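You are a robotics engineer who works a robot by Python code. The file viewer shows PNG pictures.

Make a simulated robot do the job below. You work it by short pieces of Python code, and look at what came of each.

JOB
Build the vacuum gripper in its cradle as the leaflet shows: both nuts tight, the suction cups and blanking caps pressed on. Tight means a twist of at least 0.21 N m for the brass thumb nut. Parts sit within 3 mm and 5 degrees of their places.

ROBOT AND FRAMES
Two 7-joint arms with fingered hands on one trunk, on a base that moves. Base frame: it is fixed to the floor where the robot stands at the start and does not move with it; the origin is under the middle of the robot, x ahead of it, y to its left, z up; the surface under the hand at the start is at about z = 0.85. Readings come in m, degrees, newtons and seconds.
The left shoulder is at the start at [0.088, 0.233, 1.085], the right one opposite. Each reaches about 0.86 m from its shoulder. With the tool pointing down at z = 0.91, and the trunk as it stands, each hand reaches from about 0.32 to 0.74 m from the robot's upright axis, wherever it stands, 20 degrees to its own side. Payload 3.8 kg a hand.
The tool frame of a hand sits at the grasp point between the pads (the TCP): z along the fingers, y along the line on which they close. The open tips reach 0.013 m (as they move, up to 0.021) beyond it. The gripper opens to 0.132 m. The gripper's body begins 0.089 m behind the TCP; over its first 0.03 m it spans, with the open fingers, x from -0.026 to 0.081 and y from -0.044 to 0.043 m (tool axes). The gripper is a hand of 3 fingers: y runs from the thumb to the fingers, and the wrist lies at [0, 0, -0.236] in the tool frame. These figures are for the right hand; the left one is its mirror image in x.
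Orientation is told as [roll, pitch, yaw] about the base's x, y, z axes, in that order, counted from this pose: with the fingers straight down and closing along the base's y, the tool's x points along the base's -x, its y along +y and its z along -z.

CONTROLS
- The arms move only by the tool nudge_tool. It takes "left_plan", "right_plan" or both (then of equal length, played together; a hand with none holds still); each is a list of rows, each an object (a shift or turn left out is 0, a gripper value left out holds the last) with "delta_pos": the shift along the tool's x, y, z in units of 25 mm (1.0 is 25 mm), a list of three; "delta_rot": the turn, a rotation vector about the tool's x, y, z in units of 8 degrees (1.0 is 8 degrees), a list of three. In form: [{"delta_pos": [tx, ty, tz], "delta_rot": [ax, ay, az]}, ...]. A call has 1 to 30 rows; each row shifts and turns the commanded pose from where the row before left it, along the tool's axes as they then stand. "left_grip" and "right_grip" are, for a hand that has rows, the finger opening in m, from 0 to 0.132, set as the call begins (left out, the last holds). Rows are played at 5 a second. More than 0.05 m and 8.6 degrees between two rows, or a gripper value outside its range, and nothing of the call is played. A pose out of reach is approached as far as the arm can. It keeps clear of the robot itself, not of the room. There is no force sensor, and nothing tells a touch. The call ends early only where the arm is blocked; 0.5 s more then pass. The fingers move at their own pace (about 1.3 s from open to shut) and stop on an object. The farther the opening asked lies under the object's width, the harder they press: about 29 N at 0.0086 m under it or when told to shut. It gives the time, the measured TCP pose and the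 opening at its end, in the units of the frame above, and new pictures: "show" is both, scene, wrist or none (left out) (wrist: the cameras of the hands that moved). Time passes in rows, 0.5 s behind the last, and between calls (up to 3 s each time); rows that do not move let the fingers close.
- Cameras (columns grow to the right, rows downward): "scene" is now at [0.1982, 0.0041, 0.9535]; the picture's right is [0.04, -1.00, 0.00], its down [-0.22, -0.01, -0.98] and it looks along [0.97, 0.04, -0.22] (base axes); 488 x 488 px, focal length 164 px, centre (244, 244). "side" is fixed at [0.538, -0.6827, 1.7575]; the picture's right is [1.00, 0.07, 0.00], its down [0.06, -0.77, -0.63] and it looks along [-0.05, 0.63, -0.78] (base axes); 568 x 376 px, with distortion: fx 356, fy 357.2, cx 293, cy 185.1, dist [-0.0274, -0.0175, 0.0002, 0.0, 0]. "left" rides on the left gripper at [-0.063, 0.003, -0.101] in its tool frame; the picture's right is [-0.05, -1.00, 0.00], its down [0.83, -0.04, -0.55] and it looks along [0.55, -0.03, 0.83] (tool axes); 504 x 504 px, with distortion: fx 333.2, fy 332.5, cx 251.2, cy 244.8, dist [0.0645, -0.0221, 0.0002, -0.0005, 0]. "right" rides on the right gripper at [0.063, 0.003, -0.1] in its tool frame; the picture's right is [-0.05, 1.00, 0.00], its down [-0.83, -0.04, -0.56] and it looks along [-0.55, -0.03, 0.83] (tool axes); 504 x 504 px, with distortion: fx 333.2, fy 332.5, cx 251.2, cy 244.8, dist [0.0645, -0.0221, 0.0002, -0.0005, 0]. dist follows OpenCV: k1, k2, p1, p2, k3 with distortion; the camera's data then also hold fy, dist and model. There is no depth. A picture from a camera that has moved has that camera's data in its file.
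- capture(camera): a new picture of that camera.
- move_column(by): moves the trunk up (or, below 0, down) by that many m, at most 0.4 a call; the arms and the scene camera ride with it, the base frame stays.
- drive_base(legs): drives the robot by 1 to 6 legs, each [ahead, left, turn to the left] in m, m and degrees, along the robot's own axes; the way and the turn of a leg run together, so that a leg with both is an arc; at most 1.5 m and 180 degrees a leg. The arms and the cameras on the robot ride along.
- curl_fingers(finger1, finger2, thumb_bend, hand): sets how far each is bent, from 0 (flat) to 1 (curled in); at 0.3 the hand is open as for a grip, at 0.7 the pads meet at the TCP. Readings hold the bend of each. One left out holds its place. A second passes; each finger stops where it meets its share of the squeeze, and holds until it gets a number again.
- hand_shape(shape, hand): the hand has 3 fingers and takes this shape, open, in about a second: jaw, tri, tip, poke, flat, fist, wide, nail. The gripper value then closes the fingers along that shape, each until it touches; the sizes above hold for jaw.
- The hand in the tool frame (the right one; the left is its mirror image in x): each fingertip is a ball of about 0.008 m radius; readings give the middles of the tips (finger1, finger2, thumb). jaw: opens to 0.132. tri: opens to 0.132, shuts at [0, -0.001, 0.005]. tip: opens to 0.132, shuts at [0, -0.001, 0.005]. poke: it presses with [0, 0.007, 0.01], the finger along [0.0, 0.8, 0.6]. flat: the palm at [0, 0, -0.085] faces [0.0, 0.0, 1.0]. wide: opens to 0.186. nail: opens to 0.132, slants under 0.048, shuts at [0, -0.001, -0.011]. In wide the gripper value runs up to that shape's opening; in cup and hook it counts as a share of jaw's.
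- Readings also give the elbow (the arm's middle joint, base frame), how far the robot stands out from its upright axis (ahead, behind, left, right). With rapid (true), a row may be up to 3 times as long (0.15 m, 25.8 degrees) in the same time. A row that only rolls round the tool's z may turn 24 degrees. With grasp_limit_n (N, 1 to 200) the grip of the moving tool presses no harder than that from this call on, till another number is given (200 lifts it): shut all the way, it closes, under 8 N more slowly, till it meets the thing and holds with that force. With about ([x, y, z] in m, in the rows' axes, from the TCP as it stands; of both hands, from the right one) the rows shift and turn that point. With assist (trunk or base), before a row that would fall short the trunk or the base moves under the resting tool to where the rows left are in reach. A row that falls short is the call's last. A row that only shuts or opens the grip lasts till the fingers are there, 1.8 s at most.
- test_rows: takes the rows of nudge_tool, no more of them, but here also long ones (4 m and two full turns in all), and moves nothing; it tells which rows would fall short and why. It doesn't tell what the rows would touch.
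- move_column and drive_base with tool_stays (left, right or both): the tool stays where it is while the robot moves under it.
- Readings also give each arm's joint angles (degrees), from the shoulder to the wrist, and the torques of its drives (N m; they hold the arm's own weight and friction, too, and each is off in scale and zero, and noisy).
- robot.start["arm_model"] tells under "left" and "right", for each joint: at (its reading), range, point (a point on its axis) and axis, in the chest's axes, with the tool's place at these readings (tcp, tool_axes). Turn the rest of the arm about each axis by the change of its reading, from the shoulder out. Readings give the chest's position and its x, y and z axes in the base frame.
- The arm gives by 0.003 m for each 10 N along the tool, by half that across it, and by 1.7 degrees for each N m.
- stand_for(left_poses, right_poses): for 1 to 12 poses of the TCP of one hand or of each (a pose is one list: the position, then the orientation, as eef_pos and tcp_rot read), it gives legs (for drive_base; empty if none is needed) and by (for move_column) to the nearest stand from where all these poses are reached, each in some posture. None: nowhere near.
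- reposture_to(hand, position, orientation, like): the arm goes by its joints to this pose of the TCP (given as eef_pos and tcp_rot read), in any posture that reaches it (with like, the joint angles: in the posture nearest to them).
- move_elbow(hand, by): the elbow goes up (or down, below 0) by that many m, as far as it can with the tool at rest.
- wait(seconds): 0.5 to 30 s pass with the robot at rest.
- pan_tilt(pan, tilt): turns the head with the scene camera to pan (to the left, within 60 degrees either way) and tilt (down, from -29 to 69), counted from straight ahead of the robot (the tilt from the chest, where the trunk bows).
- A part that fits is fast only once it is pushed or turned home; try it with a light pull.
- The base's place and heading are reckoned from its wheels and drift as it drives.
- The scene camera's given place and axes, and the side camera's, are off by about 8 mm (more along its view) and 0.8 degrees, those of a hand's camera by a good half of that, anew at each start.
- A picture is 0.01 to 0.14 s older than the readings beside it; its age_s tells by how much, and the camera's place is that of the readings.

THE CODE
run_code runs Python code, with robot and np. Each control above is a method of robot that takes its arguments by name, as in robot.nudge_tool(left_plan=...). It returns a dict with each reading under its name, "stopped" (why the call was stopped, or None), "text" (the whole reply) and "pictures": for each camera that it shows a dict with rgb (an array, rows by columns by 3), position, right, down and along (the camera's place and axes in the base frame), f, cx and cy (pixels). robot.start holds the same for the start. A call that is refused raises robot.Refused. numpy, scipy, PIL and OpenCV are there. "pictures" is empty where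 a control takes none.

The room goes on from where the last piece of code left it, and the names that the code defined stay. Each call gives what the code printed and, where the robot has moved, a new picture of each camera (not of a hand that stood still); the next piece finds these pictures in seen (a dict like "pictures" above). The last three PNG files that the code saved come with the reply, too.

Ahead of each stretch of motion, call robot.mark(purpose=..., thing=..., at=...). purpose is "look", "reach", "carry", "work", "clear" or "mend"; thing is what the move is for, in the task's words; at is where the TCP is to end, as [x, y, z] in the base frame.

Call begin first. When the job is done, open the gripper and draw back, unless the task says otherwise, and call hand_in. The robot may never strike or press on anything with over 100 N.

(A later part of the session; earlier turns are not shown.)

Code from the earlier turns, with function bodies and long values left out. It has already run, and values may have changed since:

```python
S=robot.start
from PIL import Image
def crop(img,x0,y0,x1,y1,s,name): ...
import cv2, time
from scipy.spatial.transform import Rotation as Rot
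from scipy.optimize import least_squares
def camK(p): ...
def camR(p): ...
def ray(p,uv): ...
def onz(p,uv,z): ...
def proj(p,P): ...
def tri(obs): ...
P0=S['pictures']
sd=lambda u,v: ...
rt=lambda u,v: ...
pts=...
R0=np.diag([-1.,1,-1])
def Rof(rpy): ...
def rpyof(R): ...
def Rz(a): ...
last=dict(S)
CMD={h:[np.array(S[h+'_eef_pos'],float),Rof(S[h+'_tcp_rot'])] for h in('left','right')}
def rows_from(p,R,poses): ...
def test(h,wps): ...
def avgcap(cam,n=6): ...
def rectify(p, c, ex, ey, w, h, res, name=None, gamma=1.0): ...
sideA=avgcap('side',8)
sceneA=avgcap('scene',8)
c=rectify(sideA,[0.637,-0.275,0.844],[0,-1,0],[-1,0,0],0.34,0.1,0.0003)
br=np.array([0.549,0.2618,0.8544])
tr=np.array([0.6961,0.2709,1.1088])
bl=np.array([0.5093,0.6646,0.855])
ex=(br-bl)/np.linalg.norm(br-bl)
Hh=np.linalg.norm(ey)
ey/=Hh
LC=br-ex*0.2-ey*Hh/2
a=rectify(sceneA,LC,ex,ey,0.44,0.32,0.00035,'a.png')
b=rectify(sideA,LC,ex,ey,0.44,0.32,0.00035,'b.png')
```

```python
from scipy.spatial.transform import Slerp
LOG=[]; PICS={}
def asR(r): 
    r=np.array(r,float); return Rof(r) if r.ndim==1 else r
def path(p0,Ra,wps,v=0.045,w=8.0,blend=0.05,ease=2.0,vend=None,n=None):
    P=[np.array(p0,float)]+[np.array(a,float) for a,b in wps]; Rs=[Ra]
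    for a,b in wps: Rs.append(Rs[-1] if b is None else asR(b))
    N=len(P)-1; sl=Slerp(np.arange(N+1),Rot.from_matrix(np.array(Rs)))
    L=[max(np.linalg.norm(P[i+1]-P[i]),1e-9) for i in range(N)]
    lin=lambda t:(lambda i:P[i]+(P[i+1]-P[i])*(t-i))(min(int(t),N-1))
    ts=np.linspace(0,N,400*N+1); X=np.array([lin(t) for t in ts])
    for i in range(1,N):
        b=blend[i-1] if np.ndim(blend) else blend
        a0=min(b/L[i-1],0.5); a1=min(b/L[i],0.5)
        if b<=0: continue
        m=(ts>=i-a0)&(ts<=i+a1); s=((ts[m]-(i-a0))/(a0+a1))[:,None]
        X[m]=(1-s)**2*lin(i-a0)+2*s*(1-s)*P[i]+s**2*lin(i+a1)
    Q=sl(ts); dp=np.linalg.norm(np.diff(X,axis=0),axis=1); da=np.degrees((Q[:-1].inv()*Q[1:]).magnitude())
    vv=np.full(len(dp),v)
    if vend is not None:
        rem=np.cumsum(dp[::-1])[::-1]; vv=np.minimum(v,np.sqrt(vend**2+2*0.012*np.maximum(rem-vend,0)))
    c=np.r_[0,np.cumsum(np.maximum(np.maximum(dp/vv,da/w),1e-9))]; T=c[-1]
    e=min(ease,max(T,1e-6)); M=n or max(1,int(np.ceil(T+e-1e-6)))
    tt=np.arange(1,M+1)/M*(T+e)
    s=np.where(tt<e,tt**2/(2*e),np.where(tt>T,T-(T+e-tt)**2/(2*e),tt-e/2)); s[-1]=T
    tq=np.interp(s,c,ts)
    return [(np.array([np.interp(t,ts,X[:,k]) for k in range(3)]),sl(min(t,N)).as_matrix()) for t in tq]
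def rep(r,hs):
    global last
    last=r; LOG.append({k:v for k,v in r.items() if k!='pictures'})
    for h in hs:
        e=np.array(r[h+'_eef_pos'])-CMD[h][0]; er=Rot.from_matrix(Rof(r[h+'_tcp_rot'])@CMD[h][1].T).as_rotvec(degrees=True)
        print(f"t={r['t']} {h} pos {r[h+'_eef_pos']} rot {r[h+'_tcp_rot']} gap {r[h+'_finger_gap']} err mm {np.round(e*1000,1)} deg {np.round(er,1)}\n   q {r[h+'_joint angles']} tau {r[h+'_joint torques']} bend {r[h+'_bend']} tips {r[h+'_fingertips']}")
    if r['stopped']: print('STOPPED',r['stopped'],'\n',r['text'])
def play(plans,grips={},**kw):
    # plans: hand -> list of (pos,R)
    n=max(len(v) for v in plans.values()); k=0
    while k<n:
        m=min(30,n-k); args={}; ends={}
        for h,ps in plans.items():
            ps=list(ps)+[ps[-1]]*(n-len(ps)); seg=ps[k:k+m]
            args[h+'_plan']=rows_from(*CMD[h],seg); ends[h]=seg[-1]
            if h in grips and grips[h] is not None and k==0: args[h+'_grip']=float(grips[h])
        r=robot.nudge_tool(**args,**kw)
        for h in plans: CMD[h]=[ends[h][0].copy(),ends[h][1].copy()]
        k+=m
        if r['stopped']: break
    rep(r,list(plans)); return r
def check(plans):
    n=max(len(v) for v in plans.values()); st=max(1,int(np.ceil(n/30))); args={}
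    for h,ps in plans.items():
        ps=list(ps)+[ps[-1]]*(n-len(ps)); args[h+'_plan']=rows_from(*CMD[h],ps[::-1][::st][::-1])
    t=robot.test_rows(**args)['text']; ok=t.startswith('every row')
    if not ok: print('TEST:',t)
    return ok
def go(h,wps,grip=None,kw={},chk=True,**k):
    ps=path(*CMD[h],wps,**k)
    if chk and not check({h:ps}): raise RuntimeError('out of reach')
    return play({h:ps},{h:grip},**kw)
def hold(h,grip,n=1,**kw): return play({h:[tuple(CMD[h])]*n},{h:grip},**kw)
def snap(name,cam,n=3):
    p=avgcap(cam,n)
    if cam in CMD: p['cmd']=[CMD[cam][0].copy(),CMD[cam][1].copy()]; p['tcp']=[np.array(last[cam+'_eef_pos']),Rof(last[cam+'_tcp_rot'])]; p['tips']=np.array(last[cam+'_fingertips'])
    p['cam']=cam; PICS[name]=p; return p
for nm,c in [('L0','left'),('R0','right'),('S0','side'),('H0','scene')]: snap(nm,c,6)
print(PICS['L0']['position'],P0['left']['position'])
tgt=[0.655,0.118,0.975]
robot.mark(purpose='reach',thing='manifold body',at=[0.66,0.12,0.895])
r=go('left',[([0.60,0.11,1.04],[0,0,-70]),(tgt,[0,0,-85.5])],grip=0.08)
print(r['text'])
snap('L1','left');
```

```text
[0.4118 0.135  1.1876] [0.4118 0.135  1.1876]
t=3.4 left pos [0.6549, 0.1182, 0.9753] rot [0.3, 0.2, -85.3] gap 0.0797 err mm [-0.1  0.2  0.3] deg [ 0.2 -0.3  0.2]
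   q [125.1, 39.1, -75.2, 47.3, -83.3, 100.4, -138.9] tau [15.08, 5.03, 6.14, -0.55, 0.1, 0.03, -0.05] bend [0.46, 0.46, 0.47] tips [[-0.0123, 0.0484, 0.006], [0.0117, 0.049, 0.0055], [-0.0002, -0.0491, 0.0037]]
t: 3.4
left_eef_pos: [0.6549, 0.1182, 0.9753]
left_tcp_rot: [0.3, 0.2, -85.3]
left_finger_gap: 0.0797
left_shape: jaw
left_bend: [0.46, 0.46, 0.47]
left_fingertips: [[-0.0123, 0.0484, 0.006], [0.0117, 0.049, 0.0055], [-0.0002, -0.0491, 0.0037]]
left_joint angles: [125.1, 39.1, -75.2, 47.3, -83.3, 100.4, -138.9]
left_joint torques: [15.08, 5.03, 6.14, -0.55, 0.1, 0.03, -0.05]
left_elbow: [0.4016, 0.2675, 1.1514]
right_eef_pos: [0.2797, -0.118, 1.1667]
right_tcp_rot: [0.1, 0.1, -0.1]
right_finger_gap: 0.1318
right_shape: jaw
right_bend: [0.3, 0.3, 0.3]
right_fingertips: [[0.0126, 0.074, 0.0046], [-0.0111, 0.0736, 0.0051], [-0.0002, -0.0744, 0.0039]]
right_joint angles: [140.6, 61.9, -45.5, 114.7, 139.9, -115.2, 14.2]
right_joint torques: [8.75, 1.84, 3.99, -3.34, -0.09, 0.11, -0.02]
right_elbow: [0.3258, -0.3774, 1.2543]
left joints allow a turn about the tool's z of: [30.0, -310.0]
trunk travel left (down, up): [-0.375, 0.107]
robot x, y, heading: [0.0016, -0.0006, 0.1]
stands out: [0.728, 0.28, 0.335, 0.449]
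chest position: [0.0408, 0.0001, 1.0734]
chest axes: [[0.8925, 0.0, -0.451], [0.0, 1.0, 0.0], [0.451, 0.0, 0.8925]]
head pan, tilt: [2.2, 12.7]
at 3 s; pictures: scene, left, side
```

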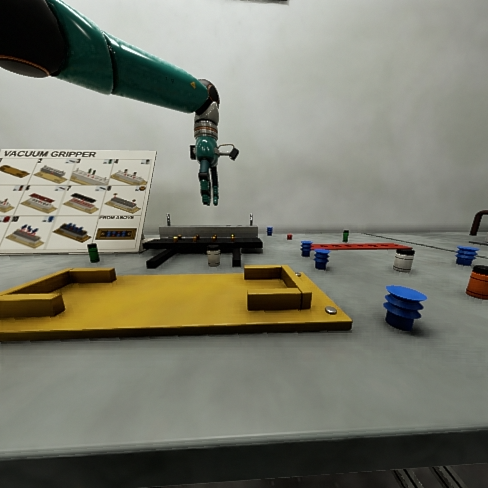

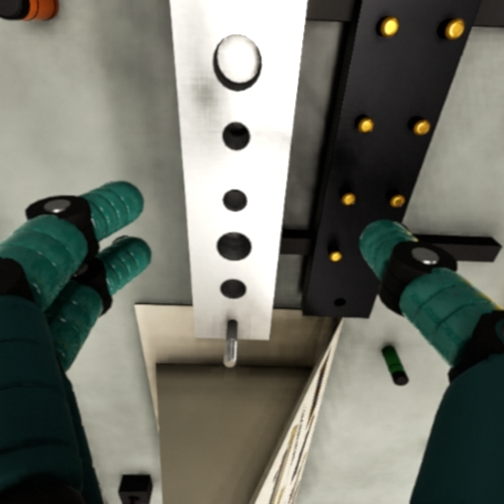

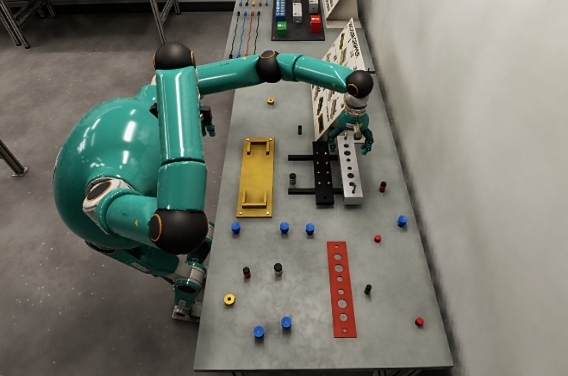

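```python
from scipy.ndimage import map_coordinates, gaussian_filter1d
COR={c:np.zeros(6) for c in('left','right','side','scene')}
def fix(p,x=None):
    x=COR[p['cam']] if x is None else x
    R=camR(p); q=dict(p); q['position']=p['position']+R@x[:3]; R2=R@Rot.from_rotvec(x[3:]).as_matrix()
    q['right'],q['down'],q['along']=R2.T; return q
def samp(p,P):
    sh=P.shape[:-1]; uv=proj(p,P.reshape(-1,3)); im=np.asarray(p['rgb'],float)
    v=np.stack([map_coordinates(im[...,k],[uv[:,1],uv[:,0]],order=1,mode='constant',cval=np.nan) for k in range(3)],-1)
    return v.reshape(*sh,3)
def edges(p,P,Nn,win,pol=0,chan=None,ns=61):
    s=np.linspace(-win,win,ns); V=samp(p,P[:,None,:]+s[None,:,None]*Nn[:,None,:])
    if chan is not None: V=(V@np.array(chan,float))[...,None]
    ok=~np.isnan(V).any((1,2)); V=np.nan_to_num(V)
    pxs=np.median(np.linalg.norm(proj(p,P+Nn*(s[1]-s[0]))-proj(p,P),axis=1))
    G=gaussian_filter1d(V,max(0.7/pxs,1),axis=1,order=1,mode='nearest')
    g=np.linalg.norm(G,axis=2) if pol==0 else pol*G.mean(2)
    i=np.clip(g.argmax(1),1,ns-2); k=np.arange(len(P)); a,b,c=g[k,i-1],g[k,i],g[k,i+1]
    d=np.clip(0.5*(a-c)/np.minimum(a-2*b+c,-1e-9),-1,1); ok&=(i>1)&(i<ns-2)
    return s[i]+d*(s[1]-s[0]),b/pxs,ok
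def circ(p,c,r,win=0.003,pol=0,chan=None,arc=(0,360),it=3,rfix=False,full=False):
    c=np.array(c,float); a=np.radians(np.linspace(arc[0],arc[1],72,endpoint=False)); Nn=np.c_[np.cos(a),np.sin(a),0*a]
    for k in range(it):
        w=min(win if k==0 else max(win*0.5,0.001),r*0.9)
        s,g,ok=edges(p,c+r*Nn,Nn,w,pol,chan); ok&=g>0.25*np.median(g[ok]); E=(c+(r+s)[:,None]*Nn)[ok]
        f=lambda x:(np.linalg.norm(E[:,:2]-x[:2],axis=1)-(r if rfix else x[2]))*1000
        o=least_squares(f,[c[0],c[1],r],loss='cauchy',f_scale=0.25,x_scale=1e-3); c=np.r_[o.x[:2],c[2]]; r=r if rfix else o.x[2]
    res=(c,r,float(np.median(np.abs(o.fun))))
    return res+(E,) if full else res
def line(p,A,B,win=0.003,pol=0,chan=None,n=40,nrm=None):
    A=np.array(A,float);B=np.array(B,float); d=(B-A)/np.linalg.norm(B-A); nn=np.cross([0,0,1],d) if nrm is None else np.array(nrm,float)
    t=np.linspace(0,1,n); P=A+t[:,None]*(B-A); s,g,ok=edges(p,P,np.tile(nn,(n,1)),win,pol,chan)
    o=least_squares(lambda x:(x[0]+(x[1]-x[0])*t[ok]-s[ok])*1000,[np.median(s[ok])]*2,loss='cauchy',f_scale=0.25,x_scale=1e-3)
    return A+o.x[0]*nn,B+o.x[1]*nn,float(np.median(np.abs(o.fun)))
def view(p,name,box=None,s=2.5,pts=(),circles=(),lines=(),gamma=1.0):
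    H,W=p['rgb'].shape[:2]; x0,y0,x1,y1=box or (0,0,W,H)
    im=255*(np.clip(np.asarray(p['rgb'],'f4'),0,255)/255)**gamma
    M=np.array([[s,0,-x0*s],[0,s,-y0*s]],float); im=np.clip(cv2.warpAffine(im,M,(int((x1-x0)*s),int((y1-y0)*s)),flags=cv2.INTER_CUBIC),0,255).astype('uint8')
    T=lambda P:np.round((proj(p,np.array(P,float).reshape(-1,3))-[x0,y0])*s*16).astype('int32')
    for P in pts: cv2.circle(im,tuple(int(v) for v in T(P)[0]),32,(255,0,255),-1,cv2.LINE_AA,4)
    a=np.linspace(0,2*np.pi,49)
    for c,r in circles:
        for q in T(np.array(c)+r*np.c_[np.cos(a),np.sin(a),0*a]): cv2.circle(im,(int(q[0]),int(q[1])),14,(0,255,0),-1,cv2.LINE_AA,4)
    for A,B in lines:
        for q in T(np.linspace(np.array(A,float),np.array(B,float),60)): cv2.circle(im,(int(q[0]),int(q[1])),14,(255,0,255),-1,cv2.LINE_AA,4)
    if name: Image.fromarray(im).save(name)
    return im
p=PICS['L1']; cs=[]
for uv,r in [((237,62),0.011),((236,136),0.007),((234.5,200),0.007),((233.5,246),0.011),((233,289),0.009)]:
    c,r,e=circ(p,onz(p,uv,0.898),r); cs.append((c,r)); print(c,round(r*2000,2),round(e,2))
print('corners',onz(p,[(194,338),(271,340),(170,2),(309,2)],0.898))
view(p,'a.png',circles=cs)
for cam,uvs in [('S0',[(346.2,145.3),(347,152.7),(347.8,159.7),(349.2,167.7),(350.2,175),(351.3,183.5)])]:
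    q=PICS[cam]
    for uv,r in zip(uvs,[.009,.011,.007,.007,.011,.009]): print(cam,circ(q,onz(q,uv,0.898),r,win=0.005,pol=1))
```

```text
[0.6687 0.0749 0.898 ] 22.8 0.05
[0.6658 0.108  0.898 ] 14.39 0.04
[0.6626 0.1451 0.898 ] 14.27 0.04
[0.6597 0.1781 0.898 ] 22.35 0.03
[0.6565 0.2143 0.898 ] 18.2 0.03
corners [[0.6816 0.2695 0.898 ]
 [0.6209 0.2638 0.898 ]
 [0.6992 0.0565 0.898 ]
 [0.6407 0.0486 0.898 ]]
S0 (array([0.6533, 0.2026, 0.898 ]), np.float64(0.00892823685840452), 0.13663862240360403)
S0 (array([0.6558, 0.1679, 0.898 ]), np.float64(0.010930170777105709), 0.1489568655778789)
S0 (array([0.6591, 0.1361, 0.898 ]), np.float64(0.006080844266952732), 0.120472939718572)
S0 (array([0.6624, 0.1001, 0.898 ]), np.float64(0.006410117698214415), 0.09418566522941418)
S0 (array([0.6648, 0.0688, 0.898 ]), np.float64(0.010337430355306673), 0.12705270278099823)
S0 (array([0.6668, 0.0345, 0.898 ]), np.float64(0.008118674520413524), 0.11801134709733298)
at 3 s; pictures: a.png
```

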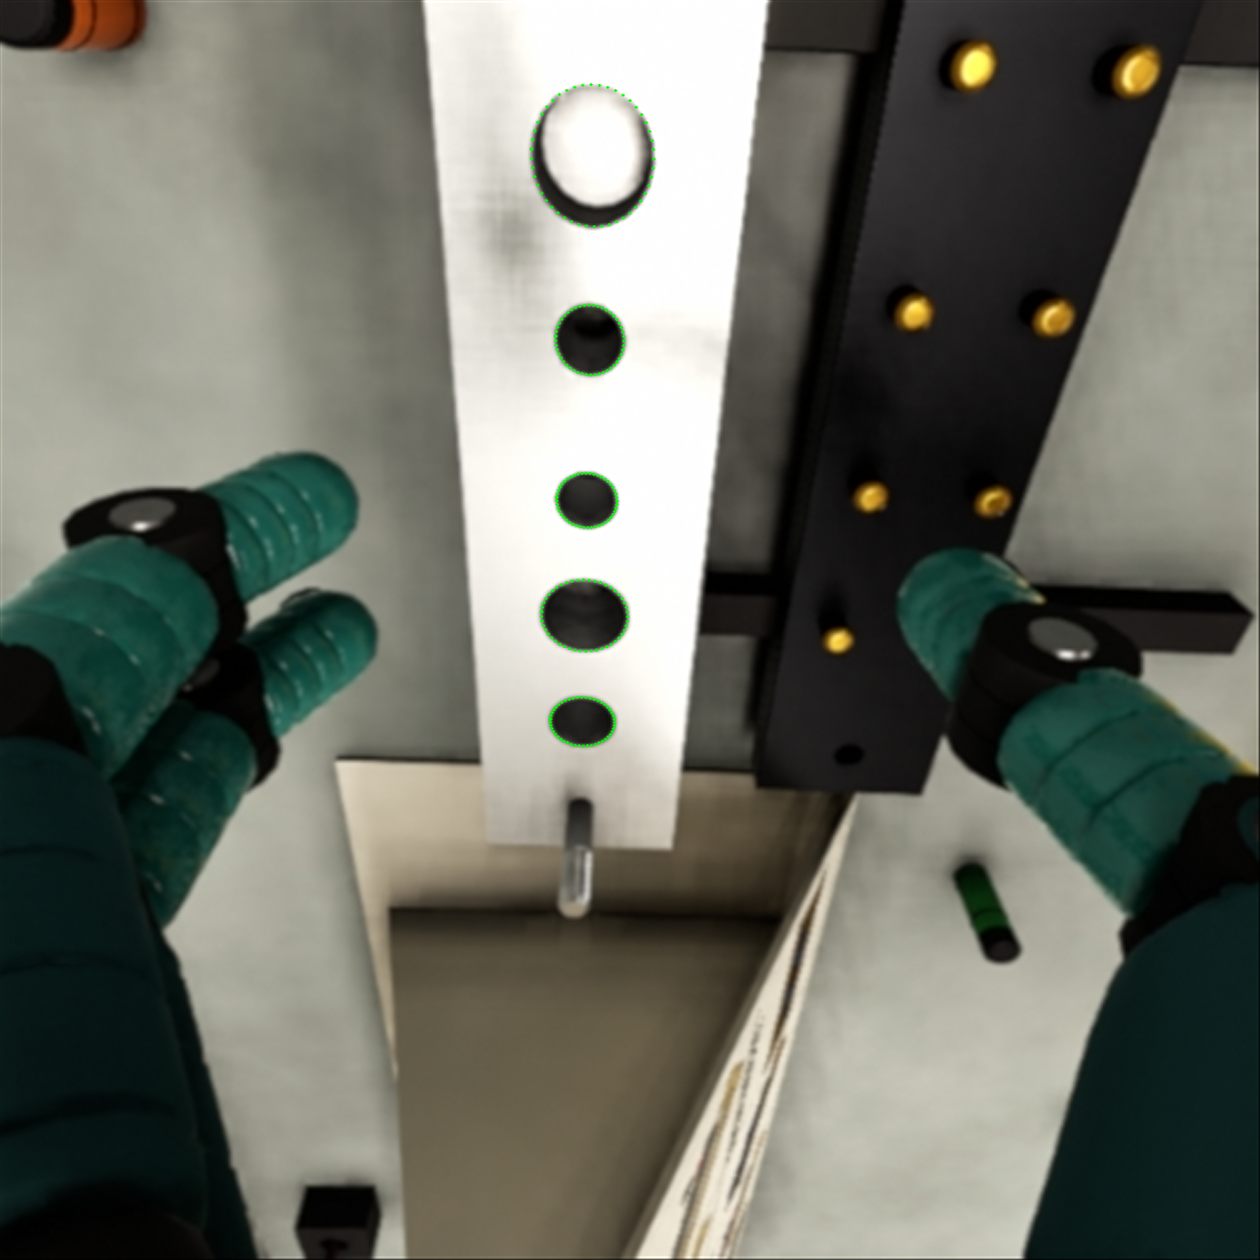

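```python
OBS={}  # (pic,landmark)->(uv,sigma)
def addc(pic,name,uv,z,r,sig=0.3,**k):
    p=fix(PICS[pic]); c,rr,e=circ(p,onz(p,uv,z),r,**k); OBS[(pic,name)]=(proj(p,c),sig); return c,rr
def addp(pic,name,uv,sig=0.8): OBS[(pic,name)]=(np.array(uv,float),sig)
view(PICS['L0'],'a.png',(60,0,504,180),3); view(PICS['R0'],'b.png',(230,100,450,400),4.5); view(PICS['S0'],'c.png',(225,110,400,240),7)
```

```text
at 3 s; pictures: a.png, b.png, c.png
```

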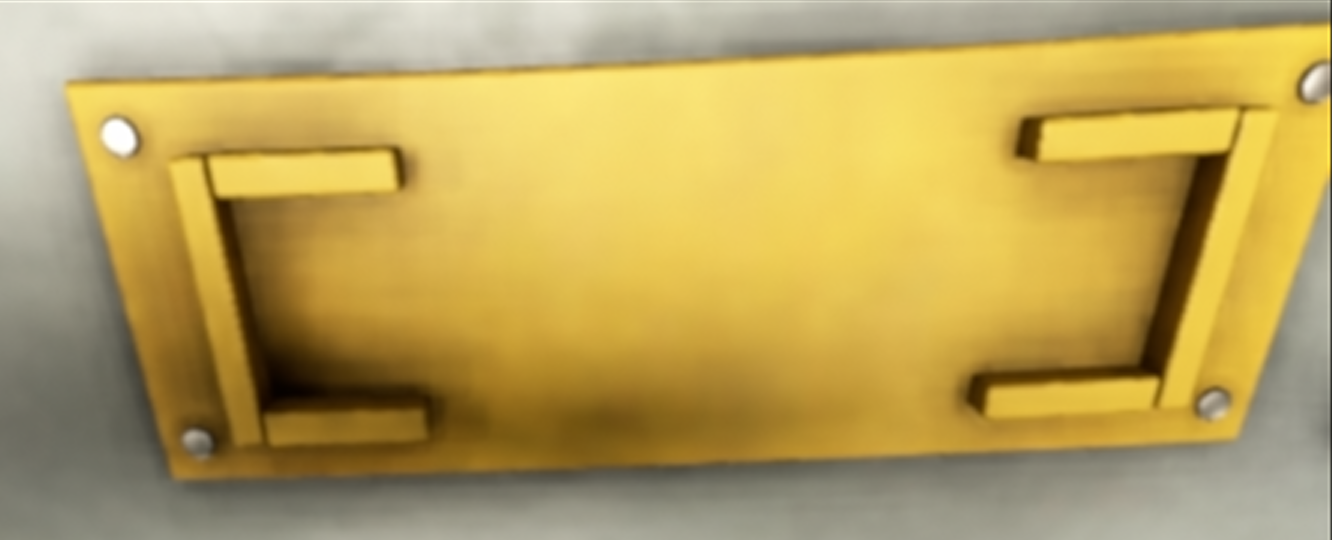

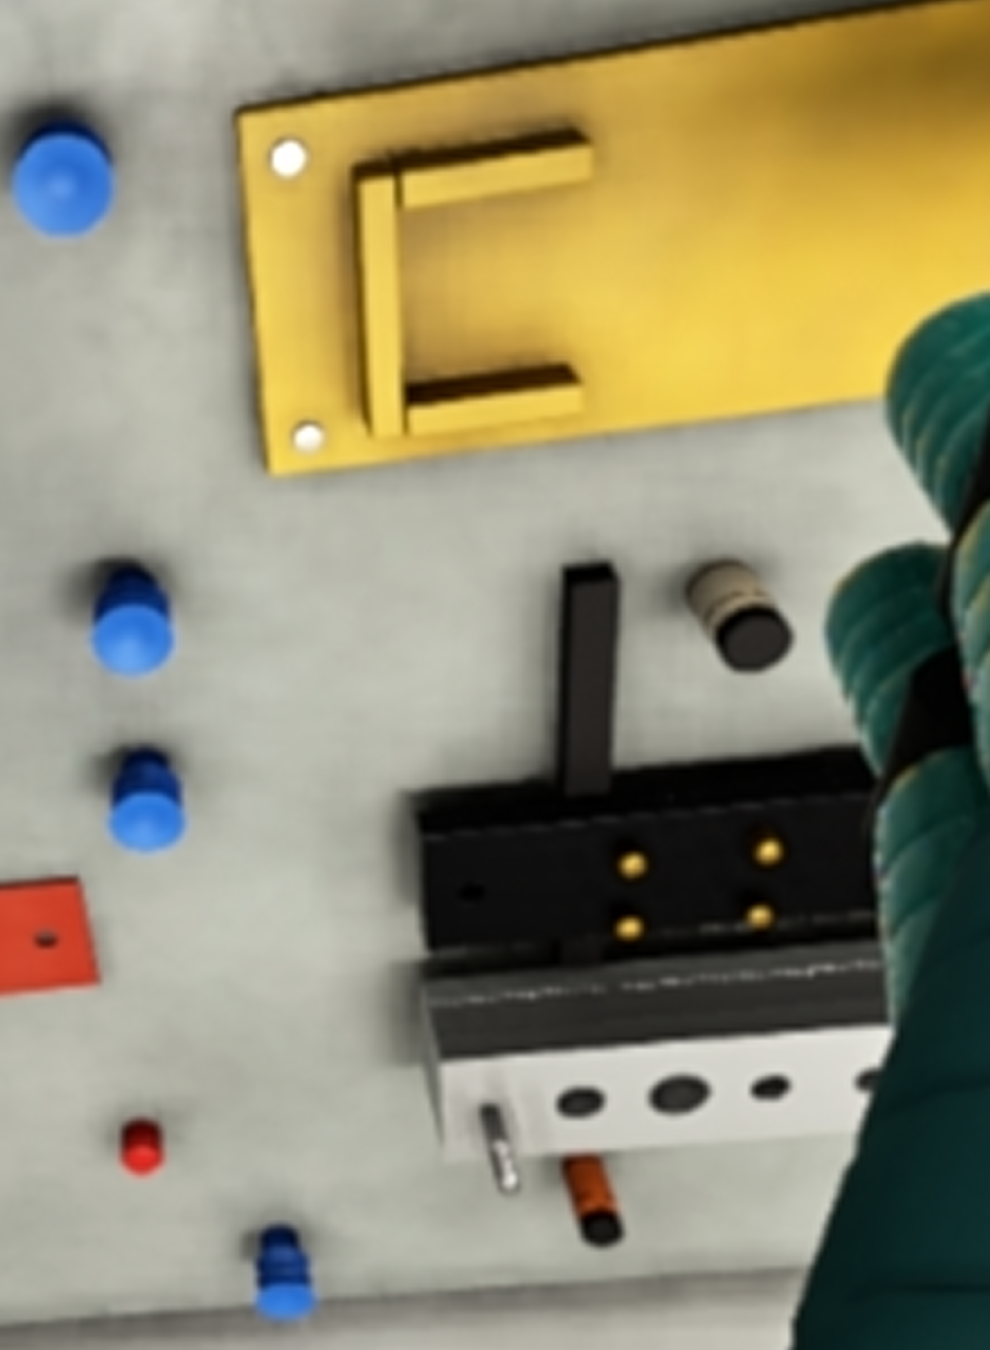

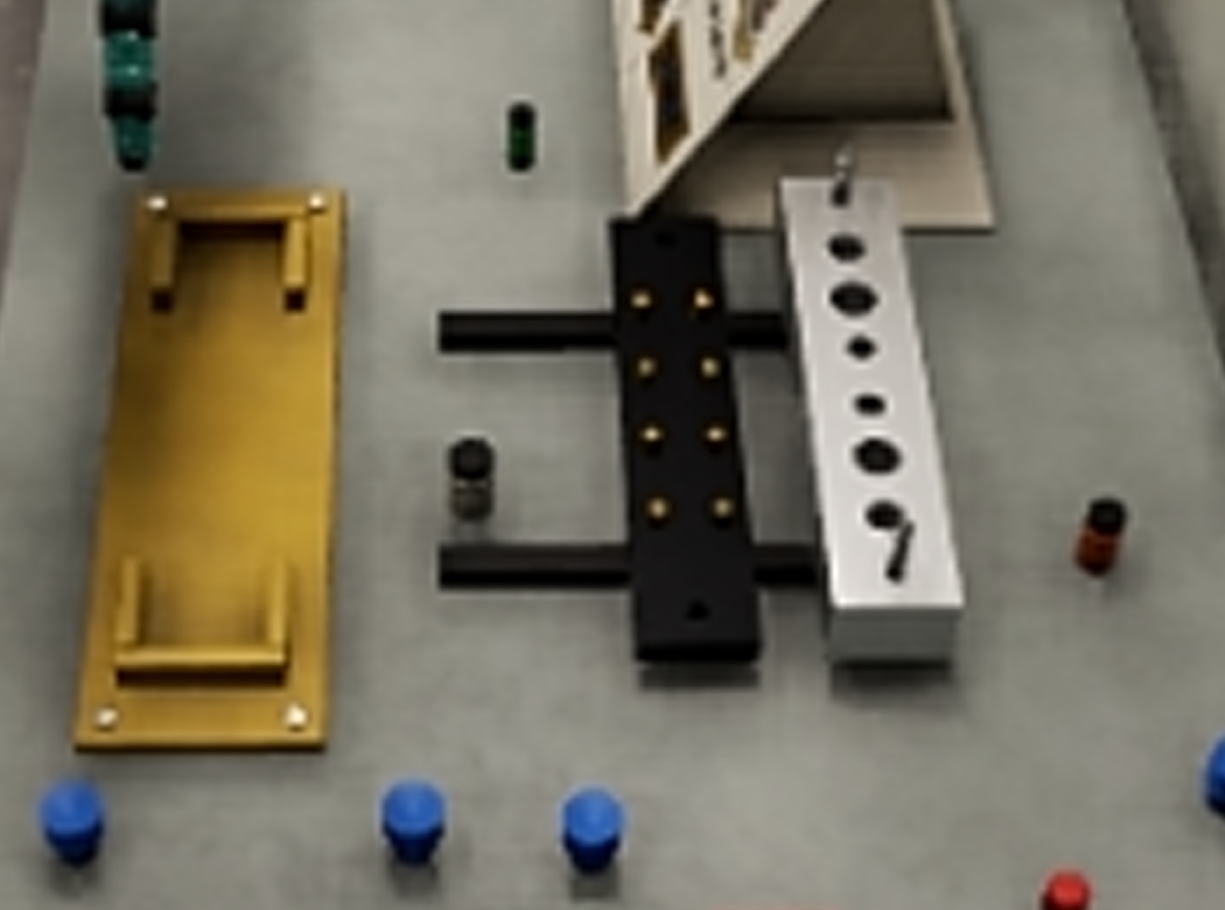

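```python
fL0=lambda u,v:(60+u/3,v/3); fR0=lambda u,v:(230+u/4.5,100+v/4.5); fS0=lambda u,v:(225+u/7,110+v/7); fL1=lambda u,v:(u/2.5,v/2.5)
for n,uv in dict(boltFL=(119,135),boltNL=(197,442),boltNR=(1213,404),cFL=(67,82),cNL=(172,478),cNR=(1237,437)).items(): addp('L0',n,fL0(*uv),0.5)
for n,uv in dict(boltNR=(288,158),boltFR=(308,437),cNR=(237,113),cFR=(272,477),bN4=(632,864),bN3=(768,851),bF4=(629,928),bF3=(759,916),covR=(470,891),bore6=(581,1102),bore5=(679,1094),bore4=(770,1087),gy2=(755,638),or2=(601,1229),cupA=(63,186),cupB=(132,640),cupC=(147,821),cupD=(284,1298),cap1=(142,1158),bodyNR=(442,1060),studR=(509,1184)).items(): addp('R0',n,fR0(*uv),0.5)
for n,uv in dict(boltNL=(156,204),boltFL=(317,203),boltNR=(105,718),boltFR=(296,716),cNR=(76,744),cFR=(327,742),cFL=(347,190),bN1=(641,299),bN2=(646,367),bN3=(651,434),bN4=(658,508),bF1=(703,299),bF2=(710,367),bF3=(716,434),bF4=(722,508),covR=(697,610),covL=(666,237),bore1=(846,247),bore2=(853,298),bore3=(861,347),bore4=(869,404),bore5=(877,455),bore6=(884,516),gy2=(471,454),or2=(1107,511),gr2=(521,111),cupA=(72,806),cupB=(413,806),cupC=(593,815),cap1=(1067,887),bodyNR=(834,605),bodyFR=(963,604),bodyNL=(781,179),bodyFL=(892,180),studR=(907,527),foot=(996,226)).items(): addp('S0',n,fS0(*uv),0.4)
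for n,uv in dict(bN3=(1135,71),bF3=(973,66),bN2=(1053,317),bF2=(914,312),bN1=(993,501),bF1=(871,497)).items(): pass
# in L1 seven barbs show: far row 4..1, near row 4..2
for n,uv in dict(bN4=(1135,71),bF4=(973,66),bN3=(1053,317),bF3=(914,312),bN2=(993,501),bF2=(871,497),bF1=(838,640),covL=(849,755),gr2=(1002,951),bodyFL=(486,843),bodyNL=(672,850),foot=(336,760)).items(): addp('L1',n,fL1(*uv),0.6)
for n,(c,r) in zip(['bore5','bore4','bore3','bore2','bore1'],cs): addp('L1',n,proj(PICS['L1'],c),0.2)
for k,(a,b) in pts.items():
    if k in('gask_nl','gask_fl','gask_nr','gask_fr','nut','or1','gy1','gr1','cap2'): addp('S0',k,sd(*a),0.6); addp('R0',k,rt(*b),0.6)
addp('S0','cupD',sd(744,768),0.6)
# fingertip outlines
def tipfit(pic,k,arc):
    p=PICS[pic]; p=fix(p); t,R=p['tcp']; C=t+R@p['tips'][k]; return proj(p,C)
for pic in('L0','L1','R0'): print(pic,[tipfit(pic,k,None) for k in range(3)])
LM={}
def BA(verbose=True,tools=None):
    pics=sorted({a for a,b in OBS}); cnt={}
    for a,b in OBS: cnt[b]=cnt.get(b,0)+1
    lms=sorted(b for b in cnt if cnt[b]>1); cams=list(COR); mv=[a for a in pics if PICS[a]['cam'] in CMD]
    for b in lms:
        if b not in LM: LM[b]=tri([(fix(PICS[a]),OBS[(a,b)][0]) for a in pics if (a,b) in OBS])[0]
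    byp={a:[(lms.index(b),b) for b in lms if (a,b) in OBS] for a in pics}
    def un(x): return x[:24].reshape(4,6),x[24:24+6*len(mv)].reshape(-1,6),x[24+6*len(mv):].reshape(-1,3)
    sc={'left':(0.003,0.005),'right':(0.003,0.005),'side':(0.006,0.009),'scene':(0.006,0.009)}
    def f(x,split=False):
        C,E,X=un(x); out=[]; D={}
        for a in pics:
            if not byp[a]: continue
            p=PICS[a]; c=C[cams.index(p['cam'])]+(E[mv.index(a)] if a in mv else 0)
            uv=proj(fix(p,c),X[[i for i,b in byp[a]]]); o=np.array([OBS[(a,b)][0] for i,b in byp[a]]); s=np.array([OBS[(a,b)][1] for i,b in byp[a]])
            d=(uv-o)/s[:,None]; D[a]=dict(zip([b for i,b in byp[a]],uv-o)); m=np.linalg.norm(d,axis=1,keepdims=True); out.append((d/(1+m*m/9)**0.25).ravel())
        for i,c in enumerate(cams): out.append(C[i]/np.repeat(sc[c],3))
        out.append((E/np.repeat([0.0005,0.0015],3)).ravel())
        for (a,name,Pt,uv,sg) in TOOLOBS:
            p=PICS[a]; t,R=nomtcp(p); out.append((proj(fix(p,C[cams.index(p['cam'])]),t+R@Pt)-uv)/sg)
        return D if split else np.concatenate(out)
    x0=np.r_[np.concatenate([COR[c] for c in cams]),np.zeros(6*len(mv)),np.concatenate([LM[b] for b in lms])]
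    o=least_squares(f,x0,x_scale=1e-3,max_nfev=30); C,E,X=un(o.x); sdv=np.sqrt(np.diag(np.linalg.inv(o.jac.T@o.jac)))
    for i,c in enumerate(cams):
        COR[c]=C[i].copy(); print(c,np.round(C[i,:3]*1000,1),np.round(np.degrees(C[i,3:]),2),'sd',np.round(sdv[6*i:6*i+3]*1000,1),np.round(np.degrees(sdv[6*i+3:6*i+6]),2))
    for b,v in zip(lms,X): LM[b]=v
    for a,e in zip(mv,E): PICS[a]['E']=e
    for a,d in f(o.x,True).items():
        v=np.array(list(d.values())); print(a,'rms',round(float(np.sqrt((v**2).mean())),2),{b:np.round(e,1).tolist() for b,e in d.items() if np.linalg.norm(e)>3*OBS[(a,b)][1]}, np.round(PICS[a]['E'][:3]*1000,1) if a in mv else '')
TOOLOBS=[]
MOUNT={}
for h,pic in(('left','L0'),('right','R0')):
    p=PICS[pic]; t,R=p['tcp']; print(h,R.T@(p['position']-t),R.T@camR(p))
p=PICS['L1']; t,R=p['tcp']; print(R.T@(p['position']-t),R.T@camR(p))
BA()
for k,v in LM.items(): print(k,v)
```

```text
L0 [array([ 36.2406, 188.0276]), array([ 59.7591, 249.1159]), array([457.1414, 239.8409])]
L1 [array([114.9931, 186.5649]), array([124.2771, 245.303 ]), array([388.0693, 231.9935])]
R0 [array([478.452 , 188.4877]), array([455.1199, 247.0764]), array([ 50.0743, 241.179 ])]
left [-0.0638  0.0042 -0.1007] [[-0.053   0.8304  0.5547]
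 [-0.9986 -0.0456 -0.0272]
 [ 0.0027 -0.5553  0.8316]]
right [ 0.0634  0.0018 -0.0991] [[-0.0508 -0.8299 -0.5555]
 [ 0.9987 -0.042  -0.0286]
 [ 0.0004 -0.5563  0.831 ]]
[-0.0622  0.0045 -0.1012] [[-0.0506  0.8301  0.5553]
 [-0.9987 -0.0406 -0.0303]
 [-0.0026 -0.5561  0.8311]]
left [ 0.7 -4.1  0.5] [ 0.16 -0.03 -0.05] sd [1.8 1.9 2.4] [0.24 0.23 0.21]
right [-0.2  1.7 -2.7] [-0.2  -0.05  0.03] sd [2.  2.2 2.2] [0.22 0.22 0.21]
side [1.7 0.7 1.8] [ 0.15  0.14 -0.35] sd [4.3 4.5 4.6] [0.21 0.22 0.22]
scene [-0. -0. -0.] [-0. -0.  0.] sd [6. 6. 6.] [0.52 0.52 0.52]
L0 rms 0.11 {} [-0. -0. -0.]
L1 rms 0.05 {} [ 0.1 -0.1  0.1]
R0 rms 0.11 {} [-0.   0.  -0.1]
S0 rms 0.16 {} 
bF1 [0.5886 0.1797 0.8849]
bF2 [0.5923 0.1363 0.8843]
bF3 [0.5967 0.092  0.8854]
bF4 [0.6004 0.0487 0.8851]
bN2 [0.5621 0.1336 0.884 ]
bN3 [0.5668 0.0895 0.8853]
bN4 [0.5707 0.0459 0.8851]
bodyFL [0.6791 0.2414 0.9143]
bodyNL [0.6248 0.248  0.905 ]
bodyNR [ 0.6481 -0.0152  0.9002]
boltFL [0.3896 0.2579 0.8592]
boltFR [ 0.4177 -0.0634  0.8587]
boltNL [0.3057 0.2514 0.8577]
boltNR [ 0.3346 -0.071   0.859 ]
bore1 [0.6566 0.2045 0.9016]
bore2 [0.6596 0.1701 0.9012]
bore3 [0.6624 0.1382 0.9013]
bore4 [0.6655 0.1024 0.9016]
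bore5 [0.6684 0.0706 0.9017]
bore6 [0.671  0.036  0.9016]
cFL [0.4009 0.2694 0.8582]
cFR [ 0.4323 -0.0737  0.8553]
cNR [ 0.3236 -0.0846  0.8561]
cap1 [ 0.7477 -0.1257  0.8617]
cap2 [ 0.8365 -0.3592  0.8571]
covL [0.5697 0.2287 0.8767]
covR [ 0.5901 -0.0044  0.8752]
cupA [ 0.3329 -0.1309  0.8794]
cupB [ 0.4744 -0.119   0.8792]
cupC [ 0.5492 -0.1169  0.8783]
cupD [ 0.8221 -0.0676  0.8785]
foot [0.7441 0.289  0.8412]
gask_fl [ 0.6557 -0.1393  0.8493]
gask_fr [ 0.6805 -0.4069  0.8472]
gask_nl [ 0.6016 -0.1438  0.8477]
gask_nr [ 0.6244 -0.411   0.8461]
gr1 [ 0.7097 -0.288   0.8782]
gr2 [0.4908 0.3105 0.8826]
gy1 [ 0.4686 -0.2509  0.8804]
gy2 [0.483  0.0717 0.8817]
nut [ 0.3533 -0.3406  0.8607]
or1 [ 0.3858 -0.2663  0.8804]
or2 [0.7753 0.0621 0.8818]
studR [0.6756 0.0037 0.9324]
at 3 s; pictures: none, as the robot has not moved
```

```python
robot.mark(purpose='reach',thing='manifold body',at=[0.664,0.1203,0.894])
r=go('left',[([0.664,0.1203,0.93],[0,0,-85.1]),([0.664,0.1203,0.894],None)],grip=0.074,v=0.03,vend=0.008)
snap('L2','left'); view(PICS['L2'],'a.png',s=2)
p=fix(PICS['L2'])
for n,rr in(('bore4',.007),('bore3',.007),('bore2',.011),('bore1',.009)): print(n,circ(p,LM[n],rr),LM[n])
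```

```text
t=5.3 left pos [0.6636, 0.1218, 0.8941] rot [0.1, 0.2, -84.8] gap 0.0737 err mm [-0.4  1.5  0.1] deg [ 0.2 -0.1  0.3]
   q [117.9, 38.2, -76.4, 48.8, -85.6, 93.1, -138.4] tau [15.06, 4.79, 5.83, -0.11, -0.03, -0.12, -0.04] bend [0.48, 0.48, 0.48] tips [[-0.0125, 0.0454, 0.0055], [0.0121, 0.0447, 0.005], [-0.0005, -0.0457, 0.0044]]
bore4 (array([0.6661, 0.1026, 0.9016]), np.float64(0.007028173402771872), 0.030335102066518255) [0.6655 0.1024 0.9016]
bore3 (array([0.663 , 0.1382, 0.9013]), np.float64(0.006943559953088772), 0.021990895964265397) [0.6624 0.1382 0.9013]
bore2 (array([0.6603, 0.1698, 0.9012]), np.float64(0.010825902940555377), 0.038193199075065194) [0.6596 0.1701 0.9012]
bore1 (array([0.6574, 0.2034, 0.9016]), np.float64(0.008757351783747171), 0.05058793734038884) [0.6566 0.2045 0.9016]
at 5 s; pictures: scene, left, side, a.png
```

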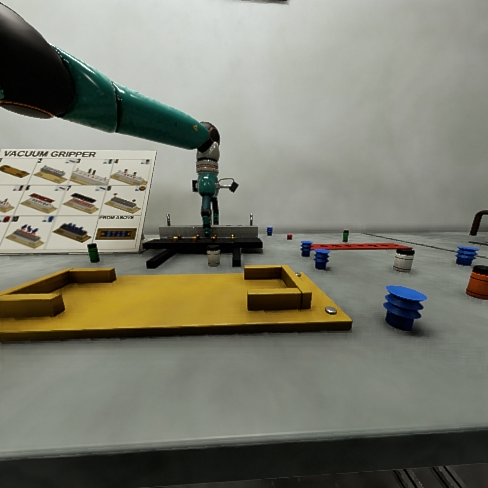

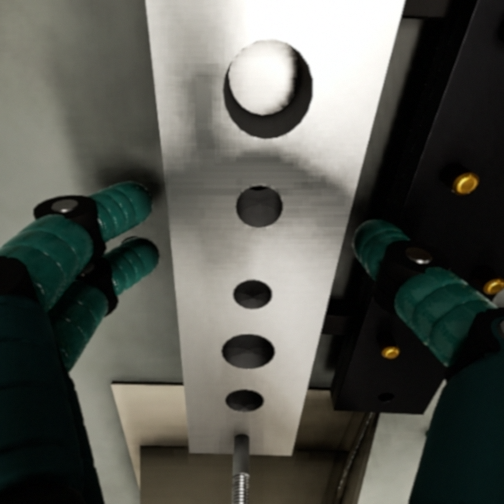

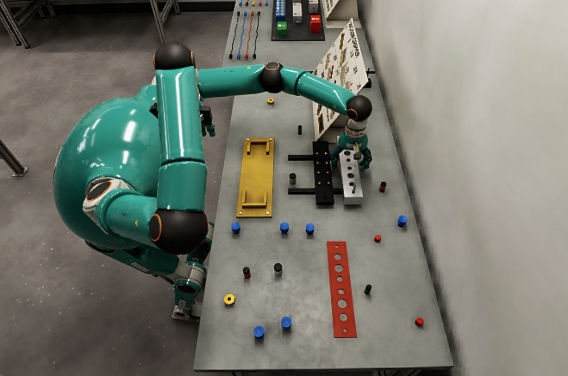

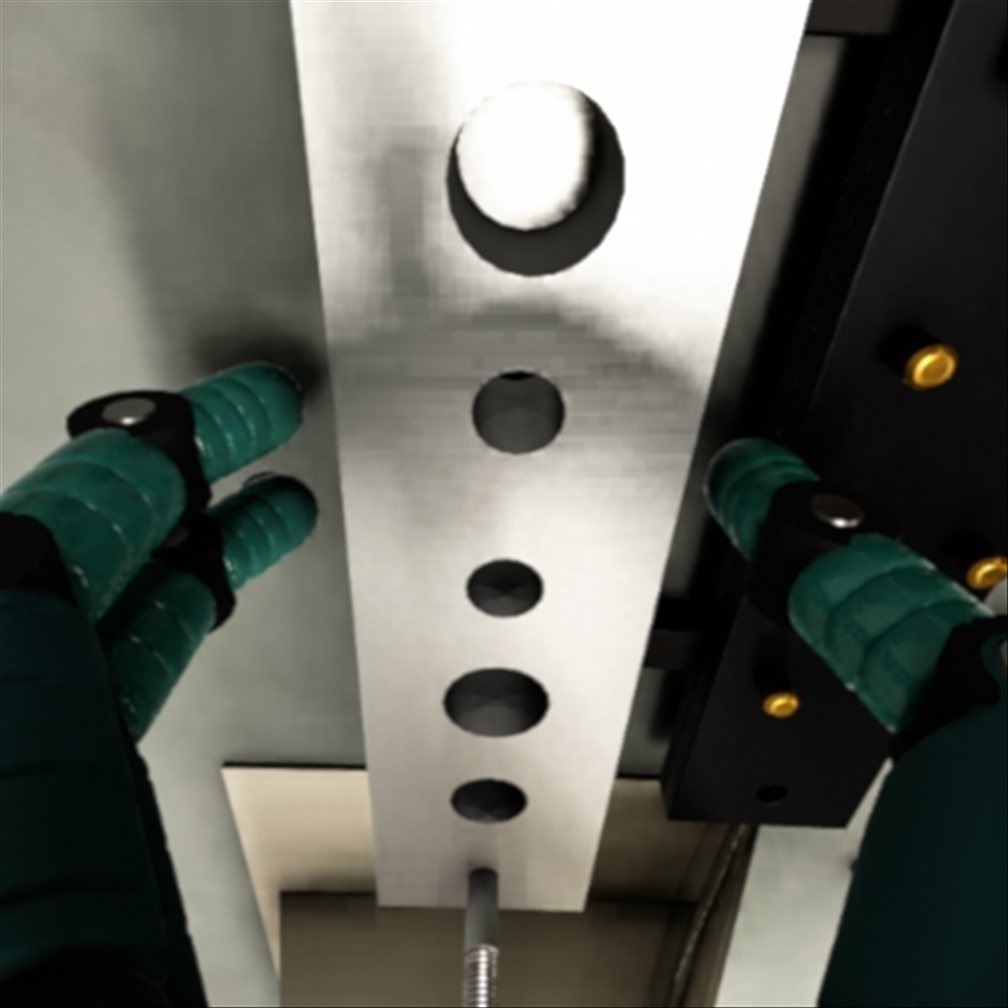

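```python
for n,uv,rr in(('bore5',(268,89),.011),('bore4',(259,206),.007),('bore3',(252,294),.007),('bore2',(248,351),.011),('bore1',(244,400),.009)): print(addc('L2',n,uv,0.9015,rr,sig=0.2))
for n,uv in dict(bF3=(931,367),bF1=(781,705),covL=(772,794),bodyFL=(378,905),bodyNL=(584,911),foot=(222,766)).items(): addp('L2',n,(uv[0]/2,uv[1]/2),0.6)
for k in [('S0','bodyFL'),('S0','foot'),('S0','bodyNL')]: OBS.pop(k)
r=hold('left',0.0)
snap('L3','left')
robot.mark(purpose='carry',thing='manifold body',at=[0.362,0.094,0.887])
r=go('left',[([0.664,0.1183,0.925],None)],v=0.02)
snap('L4','left');
```

```text
(array([0.6688, 0.0712, 0.9015]), np.float64(0.01095053820736182))
(array([0.6661, 0.1027, 0.9015]), np.float64(0.007037348621522723))
(array([0.663 , 0.138 , 0.9015]), np.float64(0.006927350565818166))
(array([0.6603, 0.1694, 0.9015]), np.float64(0.010784606174280134))
(array([0.6573, 0.2036, 0.9015]), np.float64(0.008769222219515972))
t=7.0 left pos [0.6634, 0.1218, 0.8937] rot [0.1, 0.2, -84.8] gap 0.0504 err mm [-0.6  1.5 -0.3] deg [ 0.2 -0.1  0.3]
   q [117.9, 38.3, -76.5, 49.0, -85.6, 93.0, -138.3] tau [15.88, 5.42, 6.58, 0.11, -0.13, -0.49, 0.04] bend [0.55, 0.55, 0.55] tips [[-0.0119, 0.0328, 0.0054], [0.0118, 0.033, 0.0046], [0.0004, -0.0329, 0.0036]]
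t=8.8 left pos [0.664, 0.1187, 0.9251] rot [0.0, 0.2, -84.8] gap 0.0499 err mm [0.  0.4 0.1] deg [0.2 0.  0.3]
   q [120.7, 38.0, -75.8, 47.5, -84.8, 96.1, -138.7] tau [21.95, 6.88, 10.91, -0.05, -0.04, -0.2, 0.06] bend [0.55, 0.55, 0.55] tips [[-0.0119, 0.0328, 0.0054], [0.0118, 0.033, 0.0046], [0.0004, -0.0329, 0.0036]]
at 9 s; pictures: scene, left, side
```

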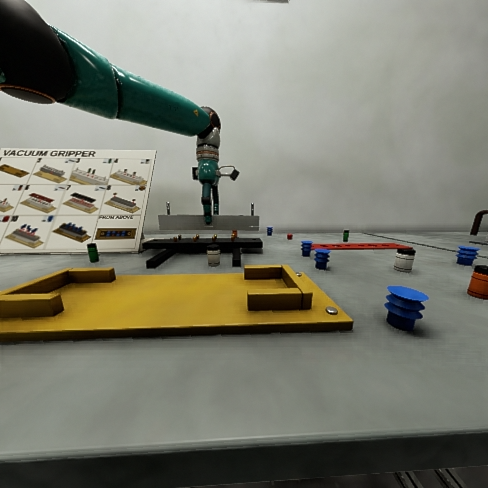

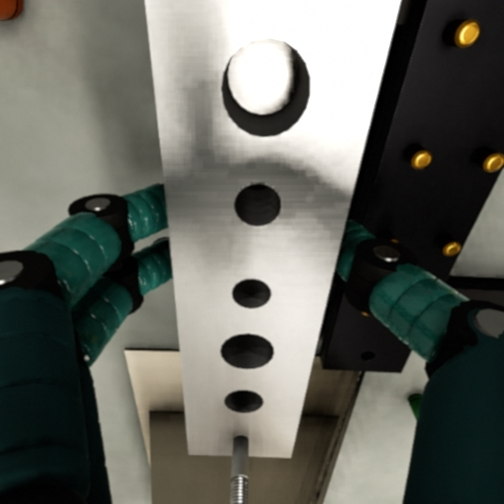

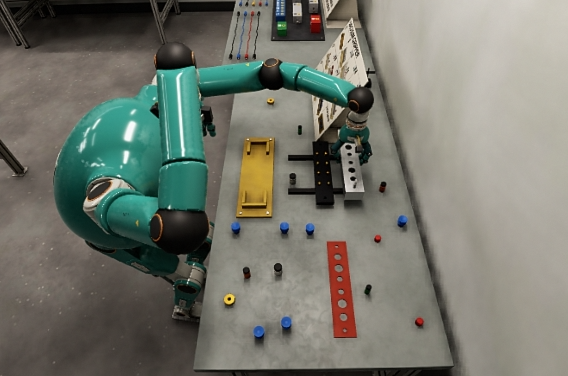

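```python
r=go('left',[([0.655,0.10,0.962],None),([0.40,0.094,0.955],None),([0.3619,0.0938,0.915],[0,0,-85.1])],v=0.04,vend=0.012)
snap('L5','left'); snap('R1','right'); snap('H1','scene'); snap('S1','side')
view(PICS['L5'],'a.png',s=2.2); view(PICS['R1'],'b.png',(250,60,504,260),4.5); view(PICS['H1'],'c.png',(0,180,380,360),3.4)
```

```text
t=11.8 left pos [0.3626, 0.0961, 0.9162] rot [0.0, 0.2, -84.8] gap 0.05 err mm [0.7 2.3 1.2] deg [0.2 0.  0.3]
   q [120.2, 62.2, -72.0, 130.3, -75.3, 88.7, -79.5] tau [13.59, 4.07, 13.41, -2.3, 0.07, -0.01, -0.07] bend [0.55, 0.55, 0.55] tips [[-0.0124, 0.0346, 0.0052], [0.0121, 0.0338, 0.0051], [0.0004, -0.0329, 0.0036]]
at 12 s; pictures: scene, left, side, a.png, b.png, c.png
```

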